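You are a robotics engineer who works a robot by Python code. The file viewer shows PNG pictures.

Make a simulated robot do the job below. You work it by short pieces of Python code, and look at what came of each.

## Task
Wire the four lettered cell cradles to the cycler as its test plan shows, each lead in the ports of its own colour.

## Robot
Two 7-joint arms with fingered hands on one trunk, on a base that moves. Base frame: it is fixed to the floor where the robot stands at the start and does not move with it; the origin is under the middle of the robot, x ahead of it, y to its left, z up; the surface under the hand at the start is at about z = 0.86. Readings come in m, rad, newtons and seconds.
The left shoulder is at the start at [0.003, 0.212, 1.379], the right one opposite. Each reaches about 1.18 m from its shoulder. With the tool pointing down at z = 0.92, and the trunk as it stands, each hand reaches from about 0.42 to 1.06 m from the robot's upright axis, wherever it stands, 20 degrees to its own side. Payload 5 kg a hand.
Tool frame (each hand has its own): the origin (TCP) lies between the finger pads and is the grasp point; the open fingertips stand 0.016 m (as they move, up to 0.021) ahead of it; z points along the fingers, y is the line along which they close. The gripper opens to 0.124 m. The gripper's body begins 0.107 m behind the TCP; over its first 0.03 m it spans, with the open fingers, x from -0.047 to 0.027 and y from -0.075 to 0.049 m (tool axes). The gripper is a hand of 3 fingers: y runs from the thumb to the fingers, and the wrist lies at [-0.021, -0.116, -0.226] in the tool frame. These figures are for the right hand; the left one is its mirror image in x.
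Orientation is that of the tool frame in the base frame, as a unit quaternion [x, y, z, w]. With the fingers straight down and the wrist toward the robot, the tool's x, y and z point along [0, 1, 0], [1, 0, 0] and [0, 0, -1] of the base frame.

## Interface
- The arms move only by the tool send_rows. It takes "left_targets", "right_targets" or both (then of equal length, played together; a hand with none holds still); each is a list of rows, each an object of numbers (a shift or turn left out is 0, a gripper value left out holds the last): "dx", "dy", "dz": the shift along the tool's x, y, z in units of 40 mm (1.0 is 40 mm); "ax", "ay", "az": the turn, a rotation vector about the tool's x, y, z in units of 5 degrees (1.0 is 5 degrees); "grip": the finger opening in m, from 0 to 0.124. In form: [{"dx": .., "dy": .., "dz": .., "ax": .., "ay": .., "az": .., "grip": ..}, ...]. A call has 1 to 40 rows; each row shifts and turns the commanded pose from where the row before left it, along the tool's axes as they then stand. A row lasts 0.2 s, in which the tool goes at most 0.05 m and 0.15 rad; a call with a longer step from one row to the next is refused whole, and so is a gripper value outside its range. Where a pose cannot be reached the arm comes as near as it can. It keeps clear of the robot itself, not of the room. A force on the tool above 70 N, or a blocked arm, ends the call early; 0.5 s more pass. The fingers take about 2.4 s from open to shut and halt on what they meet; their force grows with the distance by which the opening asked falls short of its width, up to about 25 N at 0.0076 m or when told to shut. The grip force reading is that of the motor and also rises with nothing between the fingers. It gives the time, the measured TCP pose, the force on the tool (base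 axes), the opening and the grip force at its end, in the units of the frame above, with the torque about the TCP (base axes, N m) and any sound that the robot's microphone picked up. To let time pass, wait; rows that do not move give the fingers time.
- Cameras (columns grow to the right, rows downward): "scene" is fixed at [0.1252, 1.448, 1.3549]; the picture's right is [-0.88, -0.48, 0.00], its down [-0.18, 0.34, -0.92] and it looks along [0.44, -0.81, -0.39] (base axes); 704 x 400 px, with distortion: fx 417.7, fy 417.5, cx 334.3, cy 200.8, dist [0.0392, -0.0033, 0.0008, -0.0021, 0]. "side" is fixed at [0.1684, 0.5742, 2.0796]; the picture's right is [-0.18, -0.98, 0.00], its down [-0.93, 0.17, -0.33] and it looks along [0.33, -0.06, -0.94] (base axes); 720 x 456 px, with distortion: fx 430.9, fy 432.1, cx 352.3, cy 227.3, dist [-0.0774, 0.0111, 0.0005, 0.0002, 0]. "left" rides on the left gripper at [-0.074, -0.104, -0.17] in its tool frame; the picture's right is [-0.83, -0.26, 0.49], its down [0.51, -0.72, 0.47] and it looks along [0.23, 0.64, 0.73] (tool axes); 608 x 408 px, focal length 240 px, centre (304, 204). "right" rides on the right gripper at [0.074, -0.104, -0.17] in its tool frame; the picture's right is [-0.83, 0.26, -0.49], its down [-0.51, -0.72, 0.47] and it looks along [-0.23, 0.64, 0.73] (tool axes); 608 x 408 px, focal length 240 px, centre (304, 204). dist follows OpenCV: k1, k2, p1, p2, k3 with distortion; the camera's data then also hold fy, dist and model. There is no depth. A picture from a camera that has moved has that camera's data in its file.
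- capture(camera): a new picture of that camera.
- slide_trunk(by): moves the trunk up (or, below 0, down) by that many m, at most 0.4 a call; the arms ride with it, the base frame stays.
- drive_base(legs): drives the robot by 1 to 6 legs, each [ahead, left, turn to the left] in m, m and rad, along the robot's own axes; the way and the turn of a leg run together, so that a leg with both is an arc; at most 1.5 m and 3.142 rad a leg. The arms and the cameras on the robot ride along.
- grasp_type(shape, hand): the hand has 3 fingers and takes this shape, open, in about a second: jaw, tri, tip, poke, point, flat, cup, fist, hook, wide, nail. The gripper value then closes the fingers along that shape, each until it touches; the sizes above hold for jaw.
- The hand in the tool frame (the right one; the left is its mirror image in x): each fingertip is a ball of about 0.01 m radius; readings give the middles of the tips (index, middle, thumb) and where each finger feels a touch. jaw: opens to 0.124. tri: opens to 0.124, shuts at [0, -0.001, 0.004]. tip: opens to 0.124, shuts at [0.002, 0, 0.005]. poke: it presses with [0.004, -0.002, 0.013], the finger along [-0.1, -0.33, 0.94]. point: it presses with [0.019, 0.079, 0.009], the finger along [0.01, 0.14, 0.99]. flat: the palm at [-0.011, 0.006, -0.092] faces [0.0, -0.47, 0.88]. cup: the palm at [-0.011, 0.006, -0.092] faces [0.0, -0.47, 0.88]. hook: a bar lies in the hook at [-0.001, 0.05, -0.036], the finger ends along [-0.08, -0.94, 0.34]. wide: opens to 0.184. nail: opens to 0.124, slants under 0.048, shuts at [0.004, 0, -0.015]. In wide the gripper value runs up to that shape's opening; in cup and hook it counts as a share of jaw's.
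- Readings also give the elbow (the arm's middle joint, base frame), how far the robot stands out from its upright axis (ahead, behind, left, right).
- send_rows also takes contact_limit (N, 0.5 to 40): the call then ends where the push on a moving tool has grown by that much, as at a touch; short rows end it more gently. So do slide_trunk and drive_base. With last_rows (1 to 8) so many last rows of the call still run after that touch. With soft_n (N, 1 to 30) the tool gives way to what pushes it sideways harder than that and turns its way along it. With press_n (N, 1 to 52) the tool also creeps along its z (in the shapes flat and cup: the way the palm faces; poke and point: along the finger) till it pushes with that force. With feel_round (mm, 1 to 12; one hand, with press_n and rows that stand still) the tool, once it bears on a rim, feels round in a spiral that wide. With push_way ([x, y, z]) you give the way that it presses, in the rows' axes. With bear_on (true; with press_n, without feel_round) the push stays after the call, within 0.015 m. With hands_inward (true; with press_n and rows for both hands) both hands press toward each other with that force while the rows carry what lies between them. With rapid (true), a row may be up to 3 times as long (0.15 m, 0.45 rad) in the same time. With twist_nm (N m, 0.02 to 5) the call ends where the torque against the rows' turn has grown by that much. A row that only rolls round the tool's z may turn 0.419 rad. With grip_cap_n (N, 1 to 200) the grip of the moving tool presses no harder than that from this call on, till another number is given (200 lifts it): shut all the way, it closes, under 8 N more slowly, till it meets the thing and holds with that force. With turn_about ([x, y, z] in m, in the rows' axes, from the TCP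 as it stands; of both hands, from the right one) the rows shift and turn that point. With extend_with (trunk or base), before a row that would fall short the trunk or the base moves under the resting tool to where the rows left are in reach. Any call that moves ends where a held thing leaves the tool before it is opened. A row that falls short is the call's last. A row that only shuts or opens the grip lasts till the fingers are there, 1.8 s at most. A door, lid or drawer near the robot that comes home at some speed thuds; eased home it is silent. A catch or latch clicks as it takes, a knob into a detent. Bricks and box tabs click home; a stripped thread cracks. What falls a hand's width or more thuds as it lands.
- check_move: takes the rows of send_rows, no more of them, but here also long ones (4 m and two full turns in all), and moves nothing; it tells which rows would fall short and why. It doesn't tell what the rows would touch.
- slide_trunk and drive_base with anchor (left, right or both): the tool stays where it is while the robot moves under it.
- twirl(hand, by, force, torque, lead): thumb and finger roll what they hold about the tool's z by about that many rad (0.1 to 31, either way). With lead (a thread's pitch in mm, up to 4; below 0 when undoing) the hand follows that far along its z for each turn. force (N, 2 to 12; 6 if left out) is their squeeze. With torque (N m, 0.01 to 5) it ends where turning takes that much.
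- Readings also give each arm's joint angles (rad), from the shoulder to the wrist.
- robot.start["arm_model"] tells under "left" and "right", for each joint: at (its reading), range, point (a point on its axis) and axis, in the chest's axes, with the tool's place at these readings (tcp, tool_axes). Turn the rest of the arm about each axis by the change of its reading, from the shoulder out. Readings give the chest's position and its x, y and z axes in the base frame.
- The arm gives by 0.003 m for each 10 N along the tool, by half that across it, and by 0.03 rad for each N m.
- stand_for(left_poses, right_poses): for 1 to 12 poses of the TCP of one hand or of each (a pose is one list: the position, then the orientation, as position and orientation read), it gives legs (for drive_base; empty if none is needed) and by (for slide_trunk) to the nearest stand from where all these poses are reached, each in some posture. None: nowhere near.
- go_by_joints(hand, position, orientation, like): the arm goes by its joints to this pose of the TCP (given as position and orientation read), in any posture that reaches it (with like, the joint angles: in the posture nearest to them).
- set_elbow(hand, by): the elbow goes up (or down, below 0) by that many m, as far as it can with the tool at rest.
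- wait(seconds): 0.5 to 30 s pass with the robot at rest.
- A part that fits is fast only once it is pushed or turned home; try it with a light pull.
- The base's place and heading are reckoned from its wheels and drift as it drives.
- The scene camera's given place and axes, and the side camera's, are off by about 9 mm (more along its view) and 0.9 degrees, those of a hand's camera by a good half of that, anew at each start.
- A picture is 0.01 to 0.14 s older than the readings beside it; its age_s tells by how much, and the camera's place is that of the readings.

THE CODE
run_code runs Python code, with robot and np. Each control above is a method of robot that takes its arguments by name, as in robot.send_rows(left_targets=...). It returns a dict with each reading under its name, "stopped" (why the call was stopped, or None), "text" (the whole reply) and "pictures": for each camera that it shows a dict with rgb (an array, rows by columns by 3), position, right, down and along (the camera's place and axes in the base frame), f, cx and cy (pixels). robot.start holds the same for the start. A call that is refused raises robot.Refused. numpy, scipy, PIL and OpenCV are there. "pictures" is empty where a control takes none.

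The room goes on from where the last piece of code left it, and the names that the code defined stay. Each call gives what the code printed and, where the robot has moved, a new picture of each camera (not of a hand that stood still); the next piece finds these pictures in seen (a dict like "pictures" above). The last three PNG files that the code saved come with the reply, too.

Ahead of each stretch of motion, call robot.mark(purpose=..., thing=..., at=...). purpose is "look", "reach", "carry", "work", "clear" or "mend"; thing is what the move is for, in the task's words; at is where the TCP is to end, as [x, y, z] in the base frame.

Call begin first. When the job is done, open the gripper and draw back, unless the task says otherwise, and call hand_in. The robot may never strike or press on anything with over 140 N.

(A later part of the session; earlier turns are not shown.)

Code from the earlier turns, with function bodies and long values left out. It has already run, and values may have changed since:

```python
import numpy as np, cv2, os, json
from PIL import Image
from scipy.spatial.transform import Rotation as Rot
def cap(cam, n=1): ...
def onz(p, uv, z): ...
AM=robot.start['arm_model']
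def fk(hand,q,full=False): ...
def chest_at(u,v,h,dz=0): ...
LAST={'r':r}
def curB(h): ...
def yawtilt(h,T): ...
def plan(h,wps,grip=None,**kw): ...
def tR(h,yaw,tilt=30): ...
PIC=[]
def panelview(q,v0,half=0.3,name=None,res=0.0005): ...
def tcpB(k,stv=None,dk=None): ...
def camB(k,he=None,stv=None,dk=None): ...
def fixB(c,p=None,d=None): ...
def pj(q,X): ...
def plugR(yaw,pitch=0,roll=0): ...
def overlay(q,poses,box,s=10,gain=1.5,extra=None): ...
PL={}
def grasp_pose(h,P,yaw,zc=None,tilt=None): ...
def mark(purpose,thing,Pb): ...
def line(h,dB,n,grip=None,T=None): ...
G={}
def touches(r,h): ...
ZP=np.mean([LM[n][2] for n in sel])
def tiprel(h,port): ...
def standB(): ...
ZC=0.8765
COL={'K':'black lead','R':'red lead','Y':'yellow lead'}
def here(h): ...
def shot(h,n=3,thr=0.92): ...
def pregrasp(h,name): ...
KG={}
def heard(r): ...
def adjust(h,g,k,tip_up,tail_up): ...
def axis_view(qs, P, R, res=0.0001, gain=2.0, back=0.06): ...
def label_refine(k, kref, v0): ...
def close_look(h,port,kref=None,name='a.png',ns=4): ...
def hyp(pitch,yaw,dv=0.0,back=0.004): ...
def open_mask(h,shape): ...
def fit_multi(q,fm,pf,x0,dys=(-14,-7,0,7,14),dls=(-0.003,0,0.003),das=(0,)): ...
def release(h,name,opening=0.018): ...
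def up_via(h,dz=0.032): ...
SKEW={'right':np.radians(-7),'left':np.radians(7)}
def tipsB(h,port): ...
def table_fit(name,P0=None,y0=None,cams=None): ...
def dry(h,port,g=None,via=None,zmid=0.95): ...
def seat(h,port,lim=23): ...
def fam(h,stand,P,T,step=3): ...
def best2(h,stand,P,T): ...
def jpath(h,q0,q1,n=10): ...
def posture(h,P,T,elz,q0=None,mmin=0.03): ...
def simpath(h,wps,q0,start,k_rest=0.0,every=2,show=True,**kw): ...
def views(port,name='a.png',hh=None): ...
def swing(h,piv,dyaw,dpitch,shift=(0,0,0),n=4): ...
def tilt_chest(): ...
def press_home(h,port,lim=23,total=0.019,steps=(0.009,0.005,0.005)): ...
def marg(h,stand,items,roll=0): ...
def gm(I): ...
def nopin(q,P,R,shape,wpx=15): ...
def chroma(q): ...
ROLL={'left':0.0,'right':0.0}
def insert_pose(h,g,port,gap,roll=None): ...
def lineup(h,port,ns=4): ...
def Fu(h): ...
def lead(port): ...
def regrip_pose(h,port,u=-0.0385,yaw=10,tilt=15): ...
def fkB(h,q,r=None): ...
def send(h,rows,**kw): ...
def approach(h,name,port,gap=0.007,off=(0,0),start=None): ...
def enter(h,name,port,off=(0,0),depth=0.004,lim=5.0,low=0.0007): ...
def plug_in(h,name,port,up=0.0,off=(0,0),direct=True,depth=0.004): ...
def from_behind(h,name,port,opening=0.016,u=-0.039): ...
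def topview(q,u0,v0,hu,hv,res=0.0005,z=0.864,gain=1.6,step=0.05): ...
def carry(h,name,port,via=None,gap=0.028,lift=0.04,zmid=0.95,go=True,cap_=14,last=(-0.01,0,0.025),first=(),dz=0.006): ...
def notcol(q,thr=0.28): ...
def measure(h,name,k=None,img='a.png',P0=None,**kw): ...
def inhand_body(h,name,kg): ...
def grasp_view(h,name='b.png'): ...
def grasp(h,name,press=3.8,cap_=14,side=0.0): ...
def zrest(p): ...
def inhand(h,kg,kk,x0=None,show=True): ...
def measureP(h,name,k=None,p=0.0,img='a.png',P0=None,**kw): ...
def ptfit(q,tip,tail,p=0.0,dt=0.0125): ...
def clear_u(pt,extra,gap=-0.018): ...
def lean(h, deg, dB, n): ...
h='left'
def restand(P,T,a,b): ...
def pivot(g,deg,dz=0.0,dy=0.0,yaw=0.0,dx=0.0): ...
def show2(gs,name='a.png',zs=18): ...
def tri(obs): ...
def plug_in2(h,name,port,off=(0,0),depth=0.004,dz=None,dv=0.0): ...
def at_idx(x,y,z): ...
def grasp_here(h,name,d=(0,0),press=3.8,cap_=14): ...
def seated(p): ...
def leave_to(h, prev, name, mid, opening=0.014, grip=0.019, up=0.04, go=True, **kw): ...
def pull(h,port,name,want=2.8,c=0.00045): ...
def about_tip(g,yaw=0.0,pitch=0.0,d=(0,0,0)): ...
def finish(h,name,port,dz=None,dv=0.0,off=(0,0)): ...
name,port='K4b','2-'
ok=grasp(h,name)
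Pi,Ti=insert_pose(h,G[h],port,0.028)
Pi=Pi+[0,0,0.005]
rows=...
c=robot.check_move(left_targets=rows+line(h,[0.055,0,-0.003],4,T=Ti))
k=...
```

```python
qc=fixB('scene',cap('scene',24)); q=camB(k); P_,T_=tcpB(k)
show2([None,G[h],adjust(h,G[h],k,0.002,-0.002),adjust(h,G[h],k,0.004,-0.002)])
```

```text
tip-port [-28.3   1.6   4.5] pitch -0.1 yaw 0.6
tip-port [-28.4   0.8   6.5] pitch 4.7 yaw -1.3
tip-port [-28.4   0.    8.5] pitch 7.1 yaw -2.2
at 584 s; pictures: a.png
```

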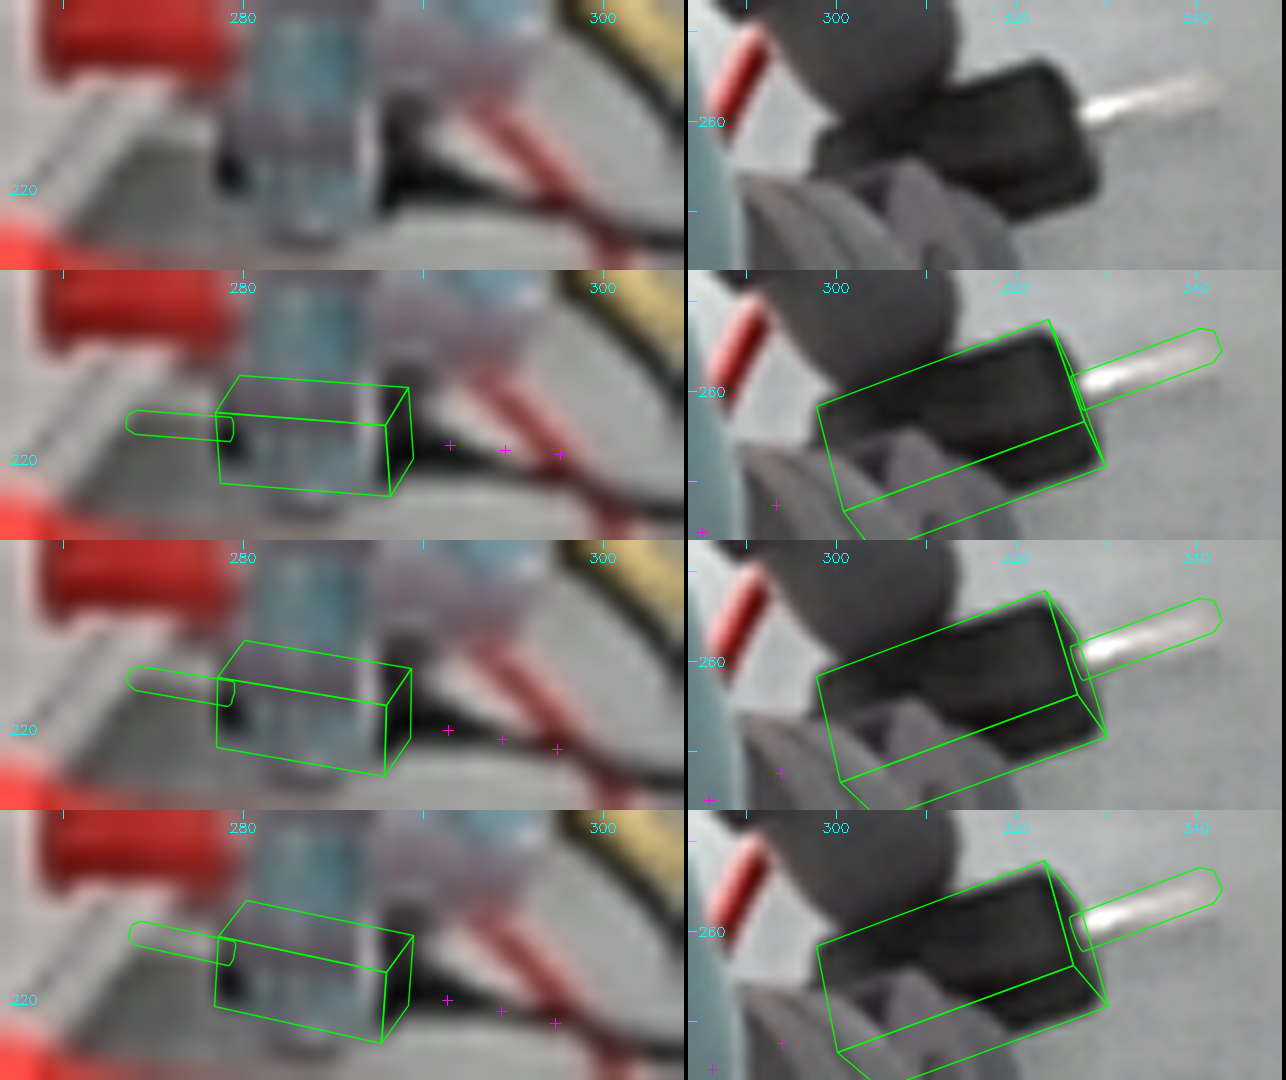

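```python
G[h]=adjust(h,G[h],k,0.002,-0.0023); print(np.degrees(yawtilt(h,insert_pose(h,G[h],port,0)[1])))
ok=enter(h,name,port,depth=0.004,low=0.0002); print(ok)
if ok:
    d=tiprel(h,port)
    r=send(h,lean(h,4,[0.0065,lead(port)*0.4-0.5*np.clip(d[1],-2,2)*1e-3,-0.0008-0.5*np.clip(d[2]+0.5,-1,3)*1e-3],4),contact_limit=12); d=tiprel(h,port); print('   tip',d,'chest %.4f'%tilt_chest())
    ok='snap' in heard(r)
    if not ok and d[0]>7.5 and d[2]<1.5 and not r['stopped']:
        r=send(h,line(h,[0.0095+(21+Fu(h))*0.0004,lead(port)*0.7,-0.001],7),contact_limit=26+min(Fu(h),0),grip_cap_n=22); print('   tip',tiprel(h,port),'fingers',tipsB(h,port).tolist(),'chest %.4f'%tilt_chest()); ok='snap' in heard(r)
    if ok: ok=pull(h,port,name)
print('SEATED' if ok else 'NOT SEATED')
if not ok: views(port,hh=h)
```

```text
[ 3.37665855  9.81067551 -3.96236798]
t 585.2 left stopped None | B [-0.042   0.0296  0.9065] yaw 3.4 tilt 9.8 roll -4.3 | F [0.4 0.2 0.9] w 0.0042 gf 6.9 | q [1.248, 0.641, -1.354, 1.213, 0.742, -1.686, 2.37] el [-0.45  0.17  1.22]
    left_touch: [[-0.0024, 0.0044, 0.0046], -, [-0.0016, -0.0076, 0.0048]] / left joints allow a turn about the tool's z of: [2.094, -1.222]
   tip [-7.2  0.4  0.4] chest 0.1108
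t 587.4 left stopped None | B [-0.0327  0.0289  0.9046] yaw 3.4 tilt 9.9 roll -4.3 | F [-1.7  1.9 -0.5] w 0.0042 gf 6.7 | q [1.251, 0.623, -1.353, 1.176, 0.737, -1.676, 2.356] el [-0.45  0.16  1.22]
    left_touch: [[-0.0025, 0.0049, 0.0051], -, [0.0002, -0.0079, 0.0052]] / left joints allow a turn about the tool's z of: [2.094, -1.396]
   tip [ 2.1 -0.2 -1.4]
True
t 589.0 left stopped None | B [-0.0258  0.0294  0.9067] yaw 3.5 tilt 14.0 roll -4.1 | F [-3.3  2.   0.9] w 0.0056 gf 14.4 | q [1.253, 0.637, -1.375, 1.206, 0.707, -1.639, 2.423] el [-0.46  0.17  1.22]
    left_touch: [[-0.0023, 0.0052, 0.0055], -, [-0.0004, -0.0078, 0.0043]] / left joints allow a turn about the tool's z of: [2.269, -1.047]
   tip [9.4 0.4 0.8] chest 0.1118
t 590.8 left stopped None | B [-0.0157  0.0284  0.9045] yaw 3.6 tilt 13.9 roll -4.1 | F [-14.2   1.6   3. ] w 0.0048 gf 22.4 | q [1.26, 0.609, -1.372, 1.148, 0.705, -1.623, 2.396] el [-0.45  0.15  1.22]
    left_touch: [[-0.0031, 0.0045, 0.0046], -, [0.0036, -0.0068, 0.0026]] / left joints allow a turn about the tool's z of: [2.269, -1.222] / heard: snap
   tip [19.5 -0.5 -1.5] fingers [[-11.7, 13.0, 4.7], [-18.8, -12.6, 7.7]] chest 0.1107
t 591.8 left stopped None | B [-0.0165  0.0279  0.905 ] yaw 3.4 tilt 14.1 roll -4.1 | F [-2.3  2.2  1.1] w 0.0049 gf 14.7 | q [1.255, 0.618, -1.368, 1.171, 0.7, -1.627, 2.403] el [-0.45  0.16  1.21]
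    left_touch: [[-0.0029, 0.0053, 0.0045], -, [0.0016, -0.0081, 0.0032]] / left joints allow a turn about the tool's z of: [2.269, -1.222]
   pull -2.3 N
t 592.7 left stopped None | B [-0.0202  0.0288  0.9045] yaw 3.4 tilt 14.1 roll -4.2 | F [2.2 0.9 0.3] w 0.0054 gf 14.9 | q [1.253, 0.623, -1.367, 1.182, 0.7, -1.628, 2.407] el [-0.45  0.16  1.21]
    left_touch: [[-0.0028, 0.005, 0.0056], -, [-0.0024, -0.0081, 0.0038]] / left joints allow a turn about the tool's z of: [2.269, -1.222]
   pull 2.2 N
SEATED
at 593 s; pictures: scene, left, side
```

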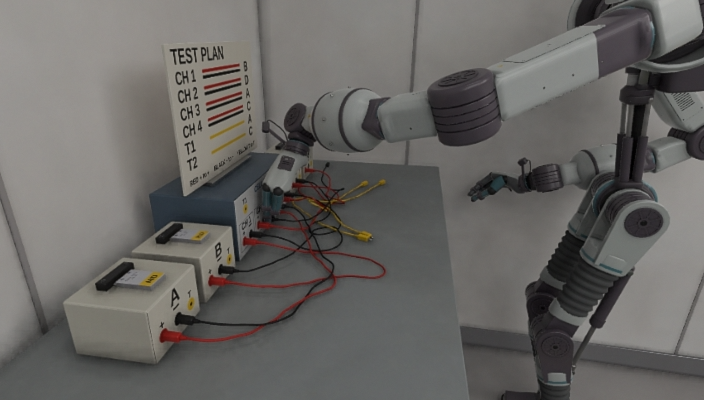

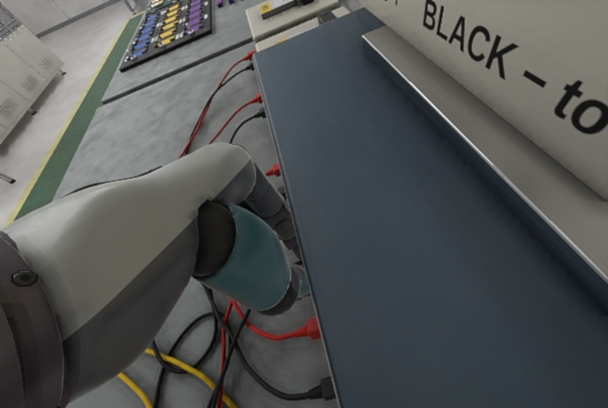

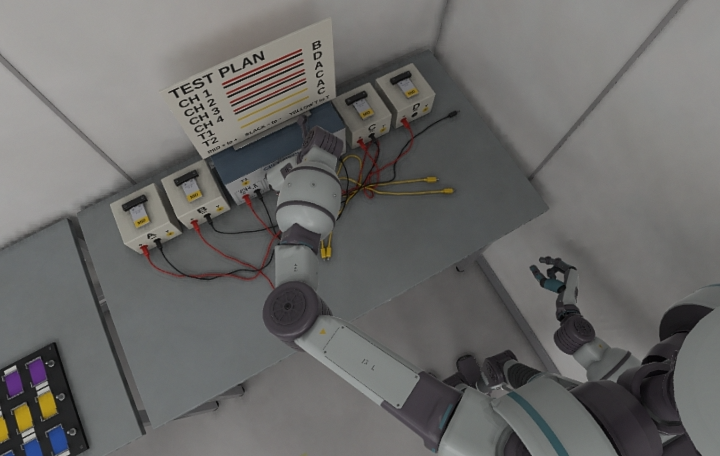

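```python
qs=fixB('side',cap('side',16)); qc=fixB('scene',cap('scene',16))
Image.fromarray(topview(qs,-0.145,-0.38,0.175,0.27,0.0004,ZP,1.9,0.05)).save('a.png')
Image.fromarray(overlay(qc,[],(285,150,395,235),12,gain=2.0)).save('b.png')
```

```text
at 593 s; pictures: a.png, b.png
```

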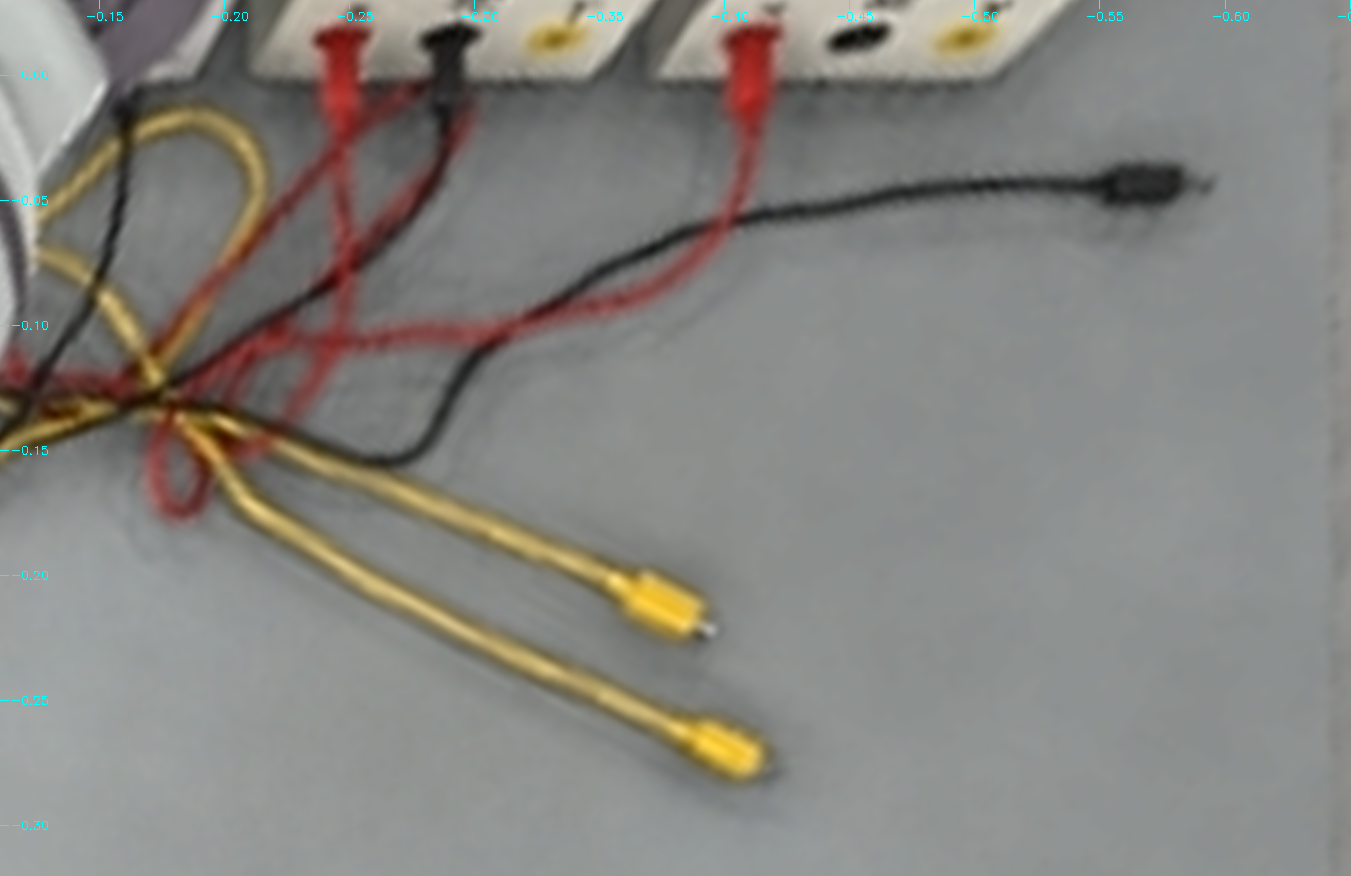

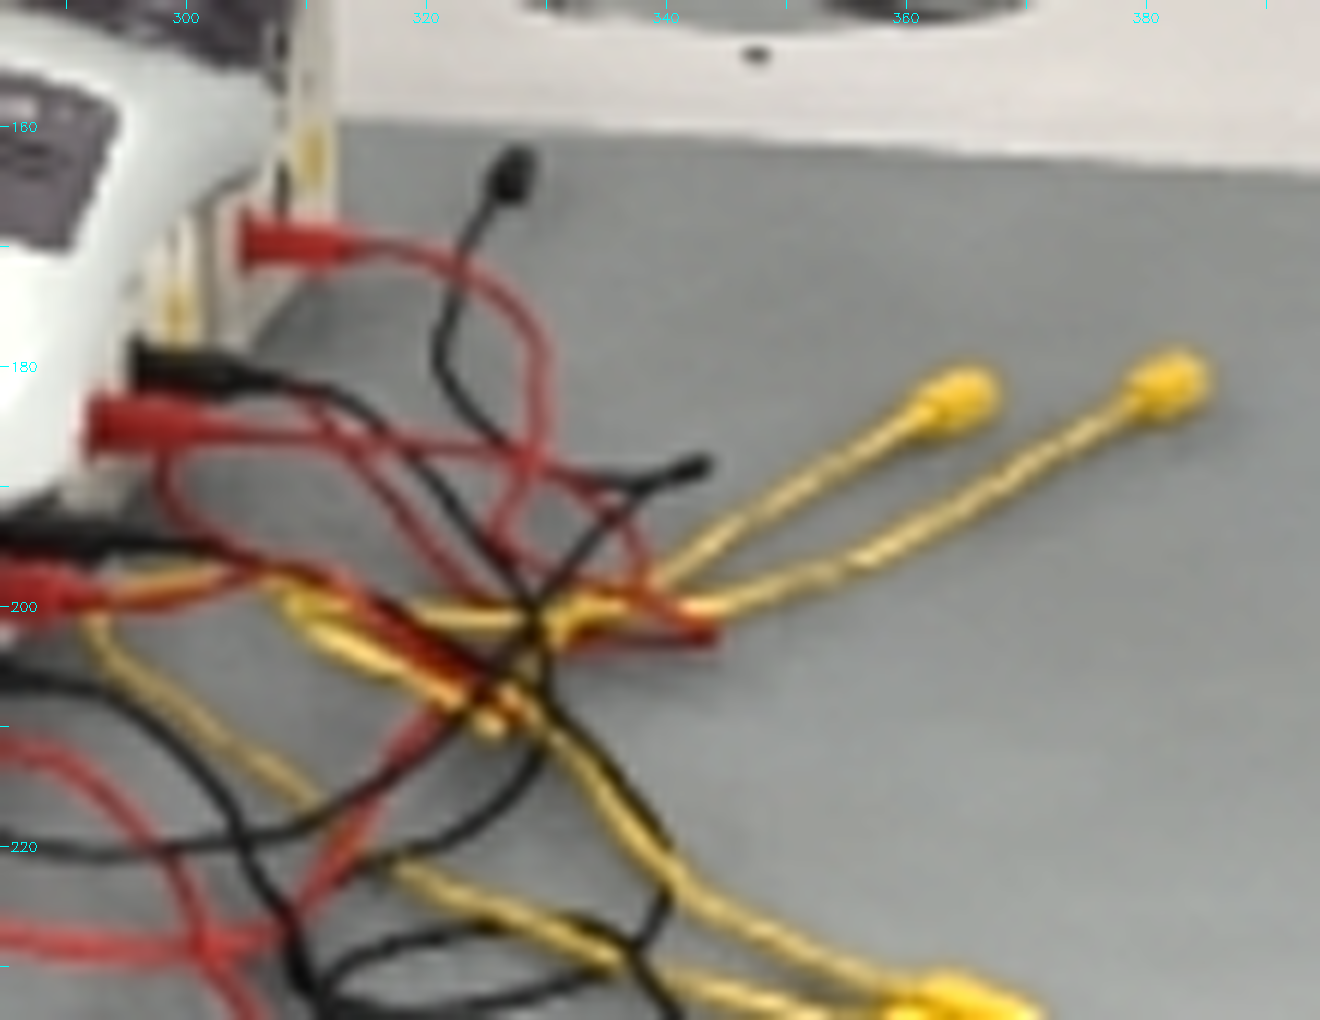

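```python
name,port='K4a','D-'; table_fit(name,P0=np.r_[-0.044,-0.568,ZP],y0=np.radians(-90),cams=[qs])
# outline of the parked right hand (mirror image of the left) from the side camera
Pr,Tr=curB('right'); c=pj(qs,Pr+Tr@[0,0.02,-0.06])[0]
ex=[(Pr+Tr@np.array([-0.012,yy,zz]))[None] for yy in(0.0,0.02,0.04,0.06) for zz in(0,-0.04,-0.08,-0.12)]
Image.fromarray(overlay(qs,[],(c[0]-36,c[1]-36,c[0]+36,c[1]+36),11,gain=1.8,extra=ex)).save('a.png'); print(Tr.T@(qs['position']-Pr))
print(np.ravel(onz(qs,(433.5,107.5),0.86)))
Pc_,Tc_=curB(h); q0=LAST['r']['left_joint angles']
for tl,rl in[(15,-24),(10,-24),(10,-30),(12,-28)]:
    TILT=tl; Pp_,Tg,Pg=pregrasp(h,name); gq=(Tg.T@(PL[name][0]-Pg-[0,0,-0.003]),Tg.T@plugR(PL[name][1]))
    mid=[(np.array([-0.11,-0.03,0.975]),tR(h,-14,17)),(np.array([-0.13,-0.4,0.985]),tR(h,-60,15)),(Pp_+[-0.025,0.005,0.055],tR(h,-78,tl))]
    o=simpath(h,up_via(h)+mid+[(Pp_,Tg),(Pg,Tg)],q0,(Pc_,Tc_),show=False,rad=0.02)
    Pi,Ti=insert_pose(h,gq,port,0.028,np.radians(rl))
    o2=simpath(h,[(Pg+[-0.01,0,0.05],Tg),(np.array([-0.11,-0.5,0.945]),Rot.from_euler('x',rl*0.5,degrees=True).as_matrix()@tR(h,-35,tl+3)),(Pi+[-0.008,0,0.028],Ti),(Pi,Ti),(Pi+[0.05,0,0],Ti)],o[-1][0],(Pg,Tg),show=False,rad=0.02)
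    print(tl,rl,'knuckle',(Pg-[0,0,0.003]+Tg@[0.026,0.06,-0.075]).round(3),'reach %.2f'%min(x[2] for x in o),o[-1][0].round(2),'carry %.2f'%min(x[2] for x in o2),o2[-4][0].round(2),o2[-1][0].round(2),np.degrees(yawtilt(h,Ti)).round(0))
TILT=15; print(np.array(AM[h]['range']).T)
```

```text
K4a [-0.044  -0.5656  0.8655] -90.0 rms 4.9
[ 1.10707964 -0.60768042 -0.71795128]
[ 0.00941777 -0.52761528  0.86      ]
15 -24 knuckle [ 0.008 -0.505  0.943] reach 0.27 [ 1.31 -0.03 -1.58  0.89  0.63 -0.97  1.58] carry 0.25 [ 1.23 -0.03 -1.16  0.84  0.71 -1.68  2.72] [ 1.31 -0.15 -1.16  0.52  0.71 -1.55  2.58] [ 10.  12. -24.]
10 -24 knuckle [ 0.009 -0.511  0.947] reach 0.27 [ 1.33 -0.08 -1.6   0.83  0.66 -1.02  1.52] carry 0.17 [ 1.27 -0.05 -1.18  0.75  0.79 -1.68  2.63] [ 1.36 -0.23 -1.17  0.3   0.8  -1.51  2.44] [ 10.   7. -24.]
10 -30 knuckle [ 0.009 -0.511  0.947] reach 0.27 [ 1.33 -0.08 -1.6   0.83  0.66 -1.02  1.52] carry 0.29 [ 1.24  0.01 -1.14  0.84  0.83 -1.64  2.64] [ 1.31 -0.12 -1.13  0.51  0.84 -1.52  2.49] [ 10.   6. -30.]
12 -28 knuckle [ 0.009 -0.508  0.945] reach 0.27 [ 1.32 -0.06 -1.59  0.86  0.65 -1.    1.54] carry 0.28 [ 1.23 -0.   -1.14  0.85  0.78 -1.65  2.67] [ 1.31 -0.12 -1.14  0.53  0.79 -1.53  2.53] [ 10.   8. -28.]
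[[-1.15192 -0.40143 -2.56563  0.03491 -2.86234 -2.00713 -3.00197]
 [ 2.96706  2.56563  2.56563  2.51327  2.86234  2.00713  3.00197]]
at 593 s; pictures: a.png
```

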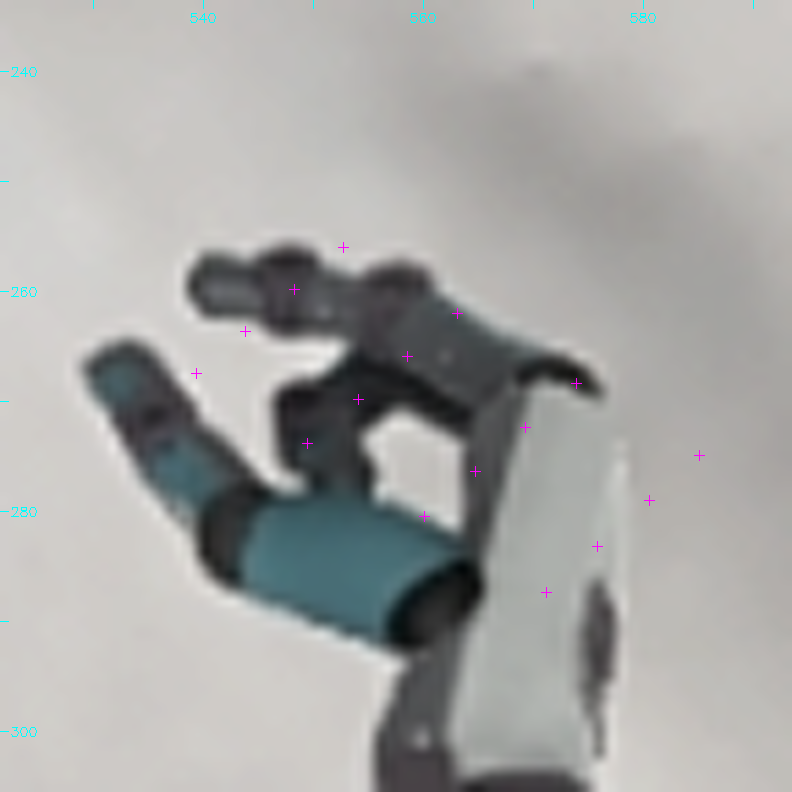

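```python
def trial(tl,sk,rl,st=None,show=False):
    global TILT
    TILT=tl; s0=SKEW[h]; SKEW[h]=np.radians(sk); Pp_,Tg,Pg=pregrasp(h,name); SKEW[h]=s0; TILT=15
    gq=(Tg.T@(PL[name][0]-Pg-[0,0,-0.003]),Tg.T@plugR(PL[name][1]))
    mid=[(np.array([-0.11,-0.03,0.975]),tR(h,-14,17)),(np.array([-0.13,-0.4,0.985]),tR(h,-66,15)),(Pp_+[-0.025,0.0,0.055],tR(h,-88,tl))]
    Pi,Ti=insert_pose(h,gq,port,0.028,np.radians(rl)); Pe=Pi+[0.052,0,0]
    f=(lambda w:w) if st is None else (lambda w:restand(w[0],w[1],st,standB()))
    o=simpath(h,[f(w) for w in up_via(h)+mid+[(Pp_,Tg),(Pg,Tg)]],q0,(Pc_,Tc_),show=False,rad=0.02)
    o2=simpath(h,[f(w) for w in [(Pg+[-0.01,0,0.05],Tg),(np.array([-0.11,-0.5,0.945]),Rot.from_euler('x',rl*0.5,degrees=True).as_matrix()@tR(h,-40,tl+3)),(Pi+[-0.008,0,0.028],Ti),(Pi,Ti),(Pe,Ti)]],o[-1][0],f((Pg,Tg)),show=show,rad=0.02)
    c,Rc=chest_at(*standB()); err=np.linalg.norm(Rc@fk(h,o2[-1][0])[0]+c-f((Pe,Ti))[0])
    print(tl,sk,rl,st,'reach %.2f'%min(x[2] for x in o),'carry %.2f'%min(x[2] for x in o2),o2[-4][0].round(2),o2[-1][0].round(2),'err %.4f'%err,np.degrees(yawtilt(h,Ti)).round(0))
for a in[(10,-2,-14),(12,-2,-16),(10,-2,-14,(-0.85,-0.265,-0.10)),(10,-2,-14,(-0.83,-0.265,-0.10)),(10,-2,-14,(-0.872,-0.265,-0.22)),(10,-2,-14,(-0.85,-0.28,-0.18))]: trial(*a)
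```

```text
10 -2 -14 None reach 0.27 carry 0.13 [ 1.29 -0.08 -1.3   0.76  0.7  -1.7   2.52] [ 1.37 -0.28 -1.29  0.28  0.71 -1.5   2.33] err 0.0000 [ -2.  11. -14.]
12 -2 -16 None reach 0.27 carry 0.22 [ 1.27 -0.05 -1.28  0.83  0.68 -1.69  2.56] [ 1.33 -0.18 -1.27  0.48  0.69 -1.54  2.42] err 0.0000 [ -2.  13. -16.]
10 -2 -14 (-0.85, -0.265, -0.1) reach 0.25 carry 0.20 [ 1.26 -0.03 -1.29  0.89  0.69 -1.76  2.57] [ 1.31 -0.14 -1.28  0.6   0.69 -1.63  2.44] err 0.0000 [ -2.  11. -14.]
10 -2 -14 (-0.83, -0.265, -0.1) reach 0.23 carry 0.16 [ 1.23 -0.   -1.28  0.99  0.68 -1.8   2.61] [ 1.28 -0.09 -1.28  0.74  0.68 -1.69  2.5 ] err 0.0000 [ -2.  11. -14.]
10 -2 -14 (-0.872, -0.265, -0.22) reach 0.26 carry 0.20 [ 1.26  0.09 -1.25  0.92  0.71 -1.76  2.58] [ 1.31 -0.   -1.25  0.64  0.7  -1.64  2.46] err 0.0000 [ -2.  11. -14.]
10 -2 -14 (-0.85, -0.28, -0.18) reach 0.26 carry 0.16 [ 1.23  0.11 -1.25  1.02  0.69 -1.8   2.61] [ 1.28  0.03 -1.25  0.78  0.69 -1.7   2.5 ] err 0.0000 [ -2.  11. -14.]
at 593 s; pictures: none, as the robot has not moved
```

```python
TILT=11; SKEW[h]=np.radians(-2); BACK=0.0045; ROLL[h]=np.radians(-15)
Pp_,Tg,Pg=pregrasp(h,name)
mid=[(np.array([-0.10,-0.03,0.975]),tR(h,-14,17)),(np.array([-0.135,-0.4,0.985]),tR(h,-68,15)),(Pp_+[-0.03,-0.002,0.05],tR(h,-89,11))]
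k=leave_to(h,'K4b',name,mid,opening=0.014,grip=0.02)
```

```text
t 594.3 left stopped None | B [-0.0202  0.0278  0.9044] yaw 3.4 tilt 14.0 roll -4.2 | F [ 0.1 -0.3  0.6] w 0.0149 gf 0.1 | q [1.253, 0.623, -1.367, 1.18, 0.7, -1.63, 2.409] el [-0.45  0.16  1.21]
    left joints allow a turn about the tool's z of: [2.269, -1.222]
t 599.4 left stopped None | B [-0.0437 -0.5499  0.9133] yaw -91.7 tilt 11.2 roll -0.1 | F [-0.2  0.2 -0.3] w 0.0185 gf 0.0 | q [1.349, 0.009, -1.564, 0.915, 0.747, -0.934, 1.306] el [-0.41 -0.13  1.22]
    left joints allow a turn about the tool's z of: [0.698, -0.873]
    K4a [-0.044  -0.5686  0.8655] yaw -89.0 rms 5.7 moved [ 0.  -3.1  0. ] 0.9
at 599 s; pictures: scene, left, side, a.png
```

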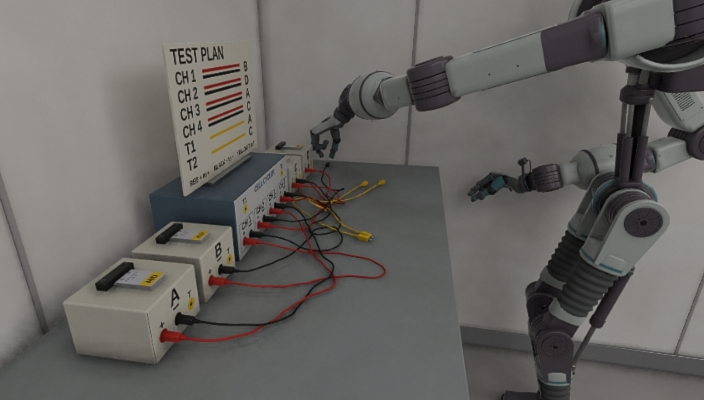

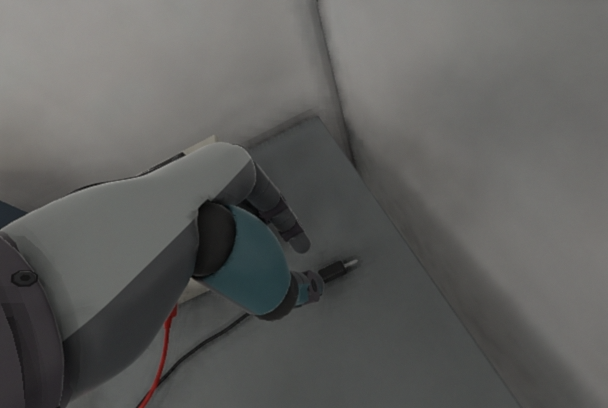

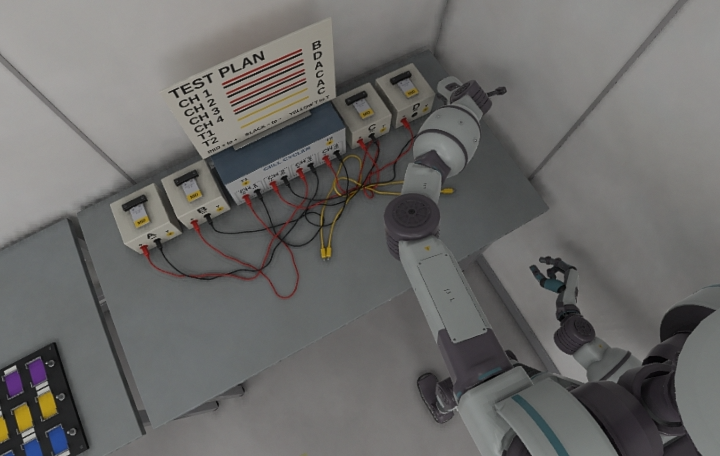

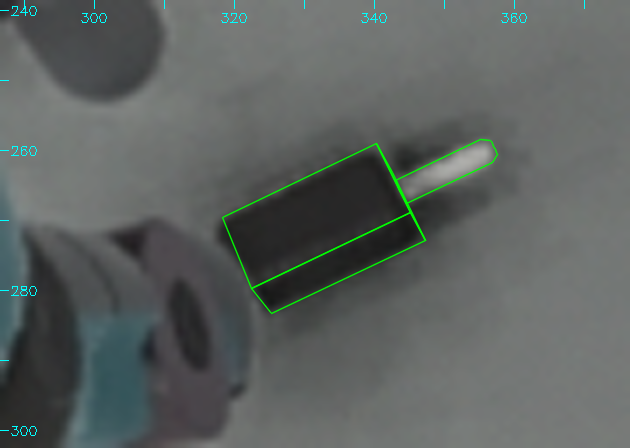

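```python
P,y=PL[name][:2]; Pg,Tg=grasp_pose(h,P,y+SKEW[h],zc=ZC+0.0003); mark('reach',COL['K'],Pg)
r=send(h,plan(h,[(Pg,Tg)],start=here(h),vmax=0.02,vend=0.004,rad=0.005),contact_limit=5)
if not r['stopped'] and 'left_touch' not in r or not any(r.get('left_touch') or [None]):
    ok=grasp_here(h,name); print(ok)
```

```text
t 601.2 left stopped None | B [-0.0408 -0.5627  0.8801] yaw -91.3 tilt 11.2 roll -0.3 | F [-0.4 -1.1 -0.4] w 0.0185 gf 0.0 | q [1.325, -0.052, -1.585, 0.803, 0.745, -0.88, 1.302] el [-0.41 -0.16  1.21]
    left joints allow a turn about the tool's z of: [0.698, -0.698]
t 603.6 left stopped None | B [-0.0422 -0.5626  0.876 ] yaw -91.2 tilt 11.2 roll -0.1 | F [-0.5 -0.2  1.4] w 0.0093 gf 6.2 | q [1.319, -0.054, -1.587, 0.799, 0.735, -0.874, 1.307] el [-0.42 -0.16  1.21]
    left_touch: [[-0.0017, 0.0067, 0.0048], -, [0.0017, -0.0086, 0.0046]] / left joints allow a turn about the tool's z of: [0.698, -0.698]
   tips [-0.0037, 0.0145, 0.0056] [0.0004, -0.0149, 0.0035] mid [0.0128, -0.0053, -0.0651] | tip z [np.float64(0.8712), np.float64(0.8725)] touch z [np.float64(0.8716), None, np.float64(0.8712)]
   in hand [-0.0033  0.0007  0.0117] skew -2.8 tip [-0.0303 -0.0007  0.0169] rms 6.4 [6.4 6.4 6.4 6.4 6.4] tcp z at grasp 0.8763
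False
at 604 s; pictures: scene, left, side, b.png
```

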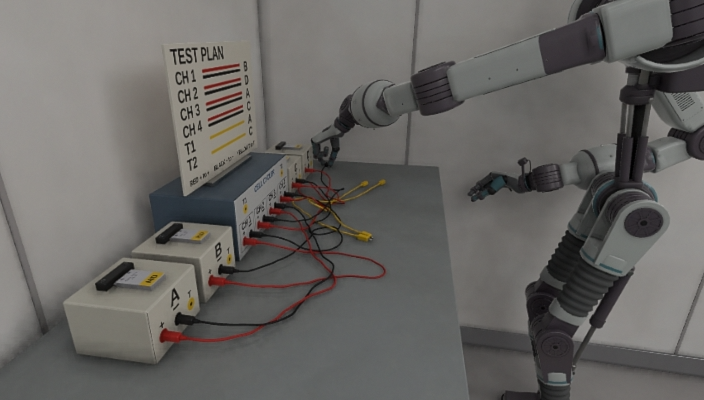

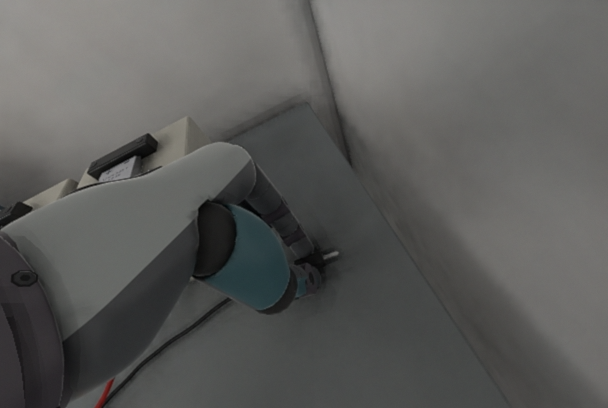

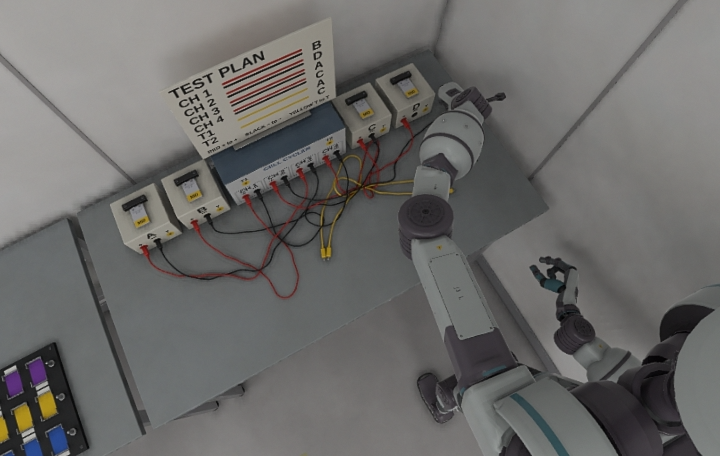

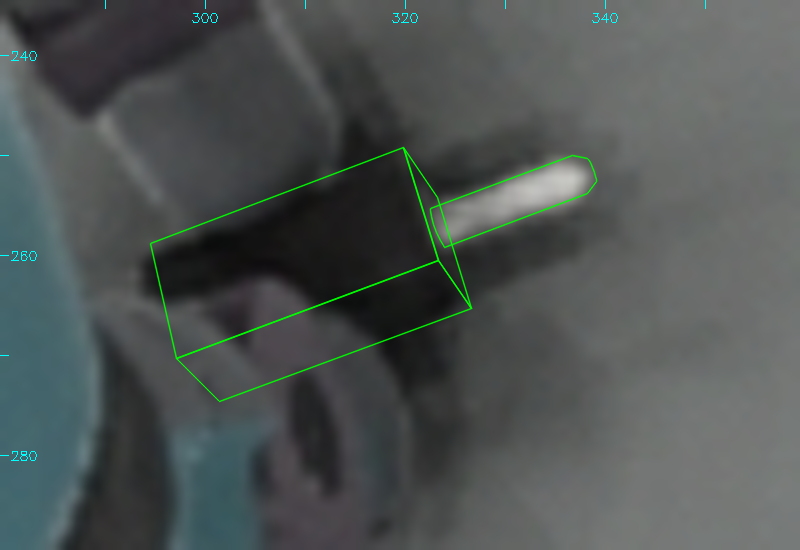

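```python
Pc_,Tc_=here(h); Pv,Tv=np.array([-0.10,-0.462,0.94]),Rot.from_euler('x',-8,degrees=True).as_matrix()@tR(h,-28,15)
wps=[(Pc_+[-0.008,0,0.04],Tc_),(np.array([-0.09,-0.53,0.94]),tR(h,-72,14)),(Pv,Tv)]
rows=plan(h,wps,start=(Pc_,Tc_),rad=0.018,wmax=0.125,vmax=0.035); c=robot.check_move(left_targets=rows); print(len(rows),c['text'][:200])
if c['text'].startswith('every row is in reach'):
    mark('carry',COL['K'],insert_pose(h,G[h],port,0.028)[0]); r=send(h,rows,grip_cap_n=14); touches(r,h); k=shot(h,3,thr=0.9); print(list(k['obs']),(tcpB(k)[0]-curB(h)[0])*1e3)
    G[h]=inhand(h,KG[h],k); Pi,Ti=insert_pose(h,G[h],port,0.028); print(np.degrees(yawtilt(h,Ti)))
    rows=plan(h,[(Pi+[-0.008,0,0.026],Ti),(Pi+[0,0,0.004],Ti)],start=here(h),rad=0.02,wmax=0.125,vmax=0.03); c=robot.check_move(left_targets=rows+line(h,[0.056,0,-0.004],4,T=Ti)); print(len(rows),c['text'][:400])
    panelview(camB(k),-0.36,0.16,name='a.png',res=0.0003)
```

```text
13 every row is in reach
left fingertips at the last pose, as now bent (base frame): [[0.84, 0.206, 0.934], [0.801, 0.201, 0.997], [0.831, 0.179, 0.938]]
t 606.7 left stopped None | B [-0.1002 -0.4633  0.94  ] yaw -28.3 tilt 18.9 roll -7.0 | F [ 0.4 -0.4 -0.2] w 0.0081 gf 6.3 | q [1.276, 0.068, -1.422, 1.189, 0.565, -1.667, 2.395] el [-0.41 -0.1   1.19]
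    left_touch: [[-0.0023, 0.0067, 0.0051], -, [0.0003, -0.0068, 0.0046]] / left joints allow a turn about the tool's z of: [6.283, -1.222]
   tips [-0.0037, 0.0145, 0.0056] [-0.0006, -0.015, 0.0031] mid [0.0126, -0.003, -0.0715] | tip z [np.float64(0.9341), np.float64(0.9391)] touch z [np.float64(0.9351), None, np.float64(0.9364)]
   refine n=4 [-0.7 -0.5  0.7  1.6 -0.5 -0. ] rms px 0.09
['CT', 'D-', 'DT', 'T2'] [ 1.44619464 -0.06945827 -0.48341607]
   in hand [-0.0034 -0.0003  0.0117] skew 2.3 tip [-0.0303  0.0008  0.0169] rms 5.2 [4.1 4.1 4.1 7.2 4.1] tcp z at grasp 0.8763
[ -2.38568726  12.05927105 -15.04270801]
7 every row is in reach
left fingertips at the last pose, as now bent (base frame): [[0.913, 0.263, 0.897], [0.883, 0.256, 0.97], [0.919, 0.236, 0.906]]
at 607 s; pictures: scene, right, left, side, a.png
```

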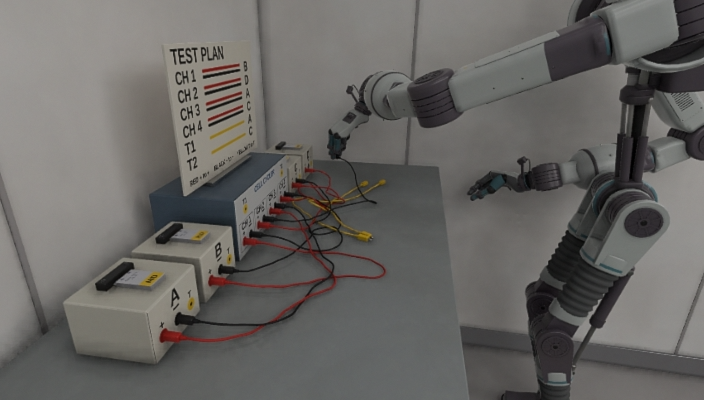

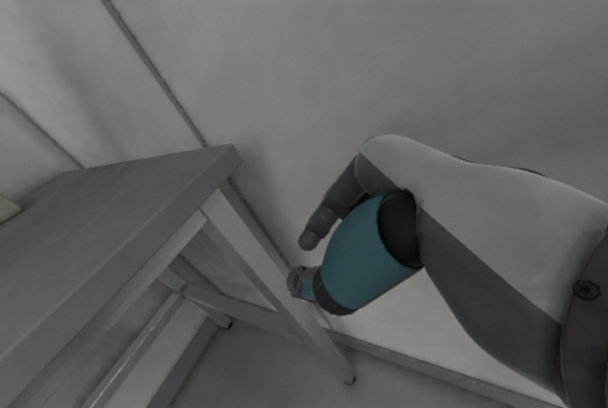

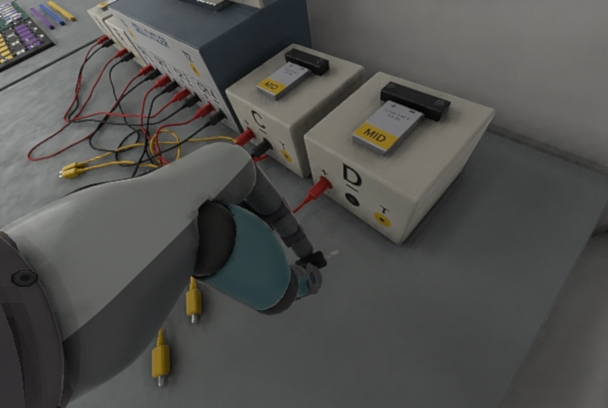

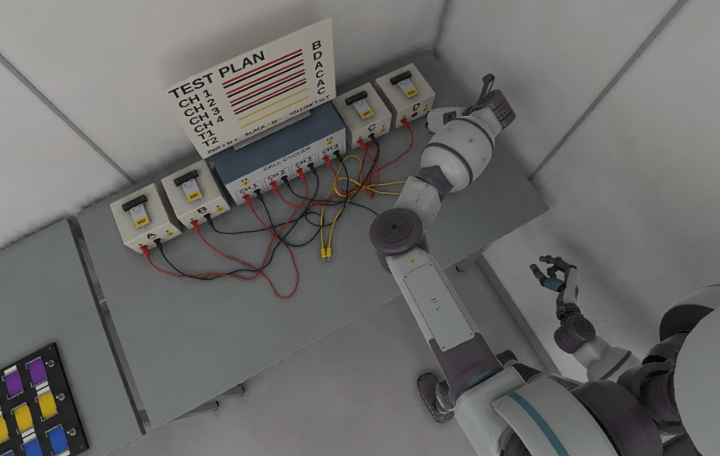

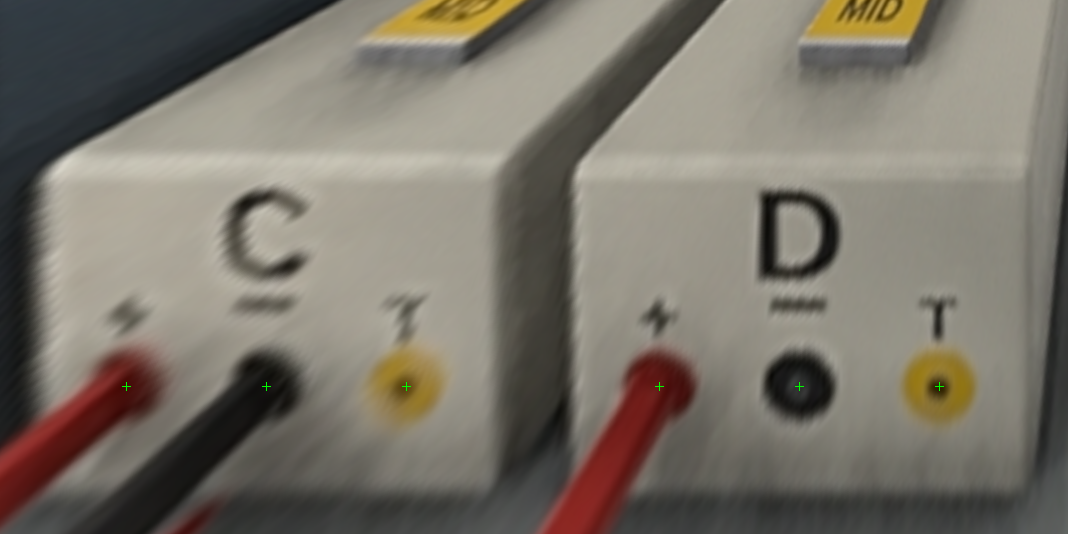

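```python
mark('carry',COL['K'],Pi); r=send(h,rows,grip_cap_n=14); touches(r,h); k=lineup(h,port,ns=12)
qc=fixB('scene',cap('scene',24)); q=camB(k); P_,T_=tcpB(k)
show2([None,G[h],adjust(h,G[h],k,0.002,-0.002)],name='b.png')
```

```text
t 608.6 left stopped None | B [-0.0622 -0.4344  0.9086] yaw -2.0 tilt 12.1 roll -15.1 | F [ 0.1 -0.  -0.8] w 0.0088 gf 6.1 | q [1.292, -0.052, -1.332, 0.799, 0.74, -1.679, 2.553] el [-0.42 -0.16  1.21]
    left_touch: [[-0.0021, 0.0058, 0.0046], -, [0.0005, -0.0069, 0.0031]] / left joints allow a turn about the tool's z of: [3.84, -0.524]
   tips [-0.0031, 0.0135, 0.005] [-0.0006, -0.0147, 0.0042] mid [0.0126, -0.003, -0.0715] | tip z [np.float64(0.901), np.float64(0.9086)] touch z [np.float64(0.9031), None, np.float64(0.9074)]
   in hand [-0.003  -0.0004  0.0116] skew -2.2 tip [-0.03   -0.0015  0.0169] rms 4.0 [3.7 3.7 3.7 3.7 3.7] tcp z at grasp 0.8763
   tip moved in hand [ 0.4 -2.3 -0.1] tip-port [-29.2  -0.8   5.4] [] chest 0.1130
tip-port [-29.2  -0.8   5.4] pitch 1.2 yaw -4.1
tip-port [-29.1  -1.2   7.4] pitch 5.9 yaw -5.0
at 609 s; pictures: scene, left, side, a.png, b.png
```

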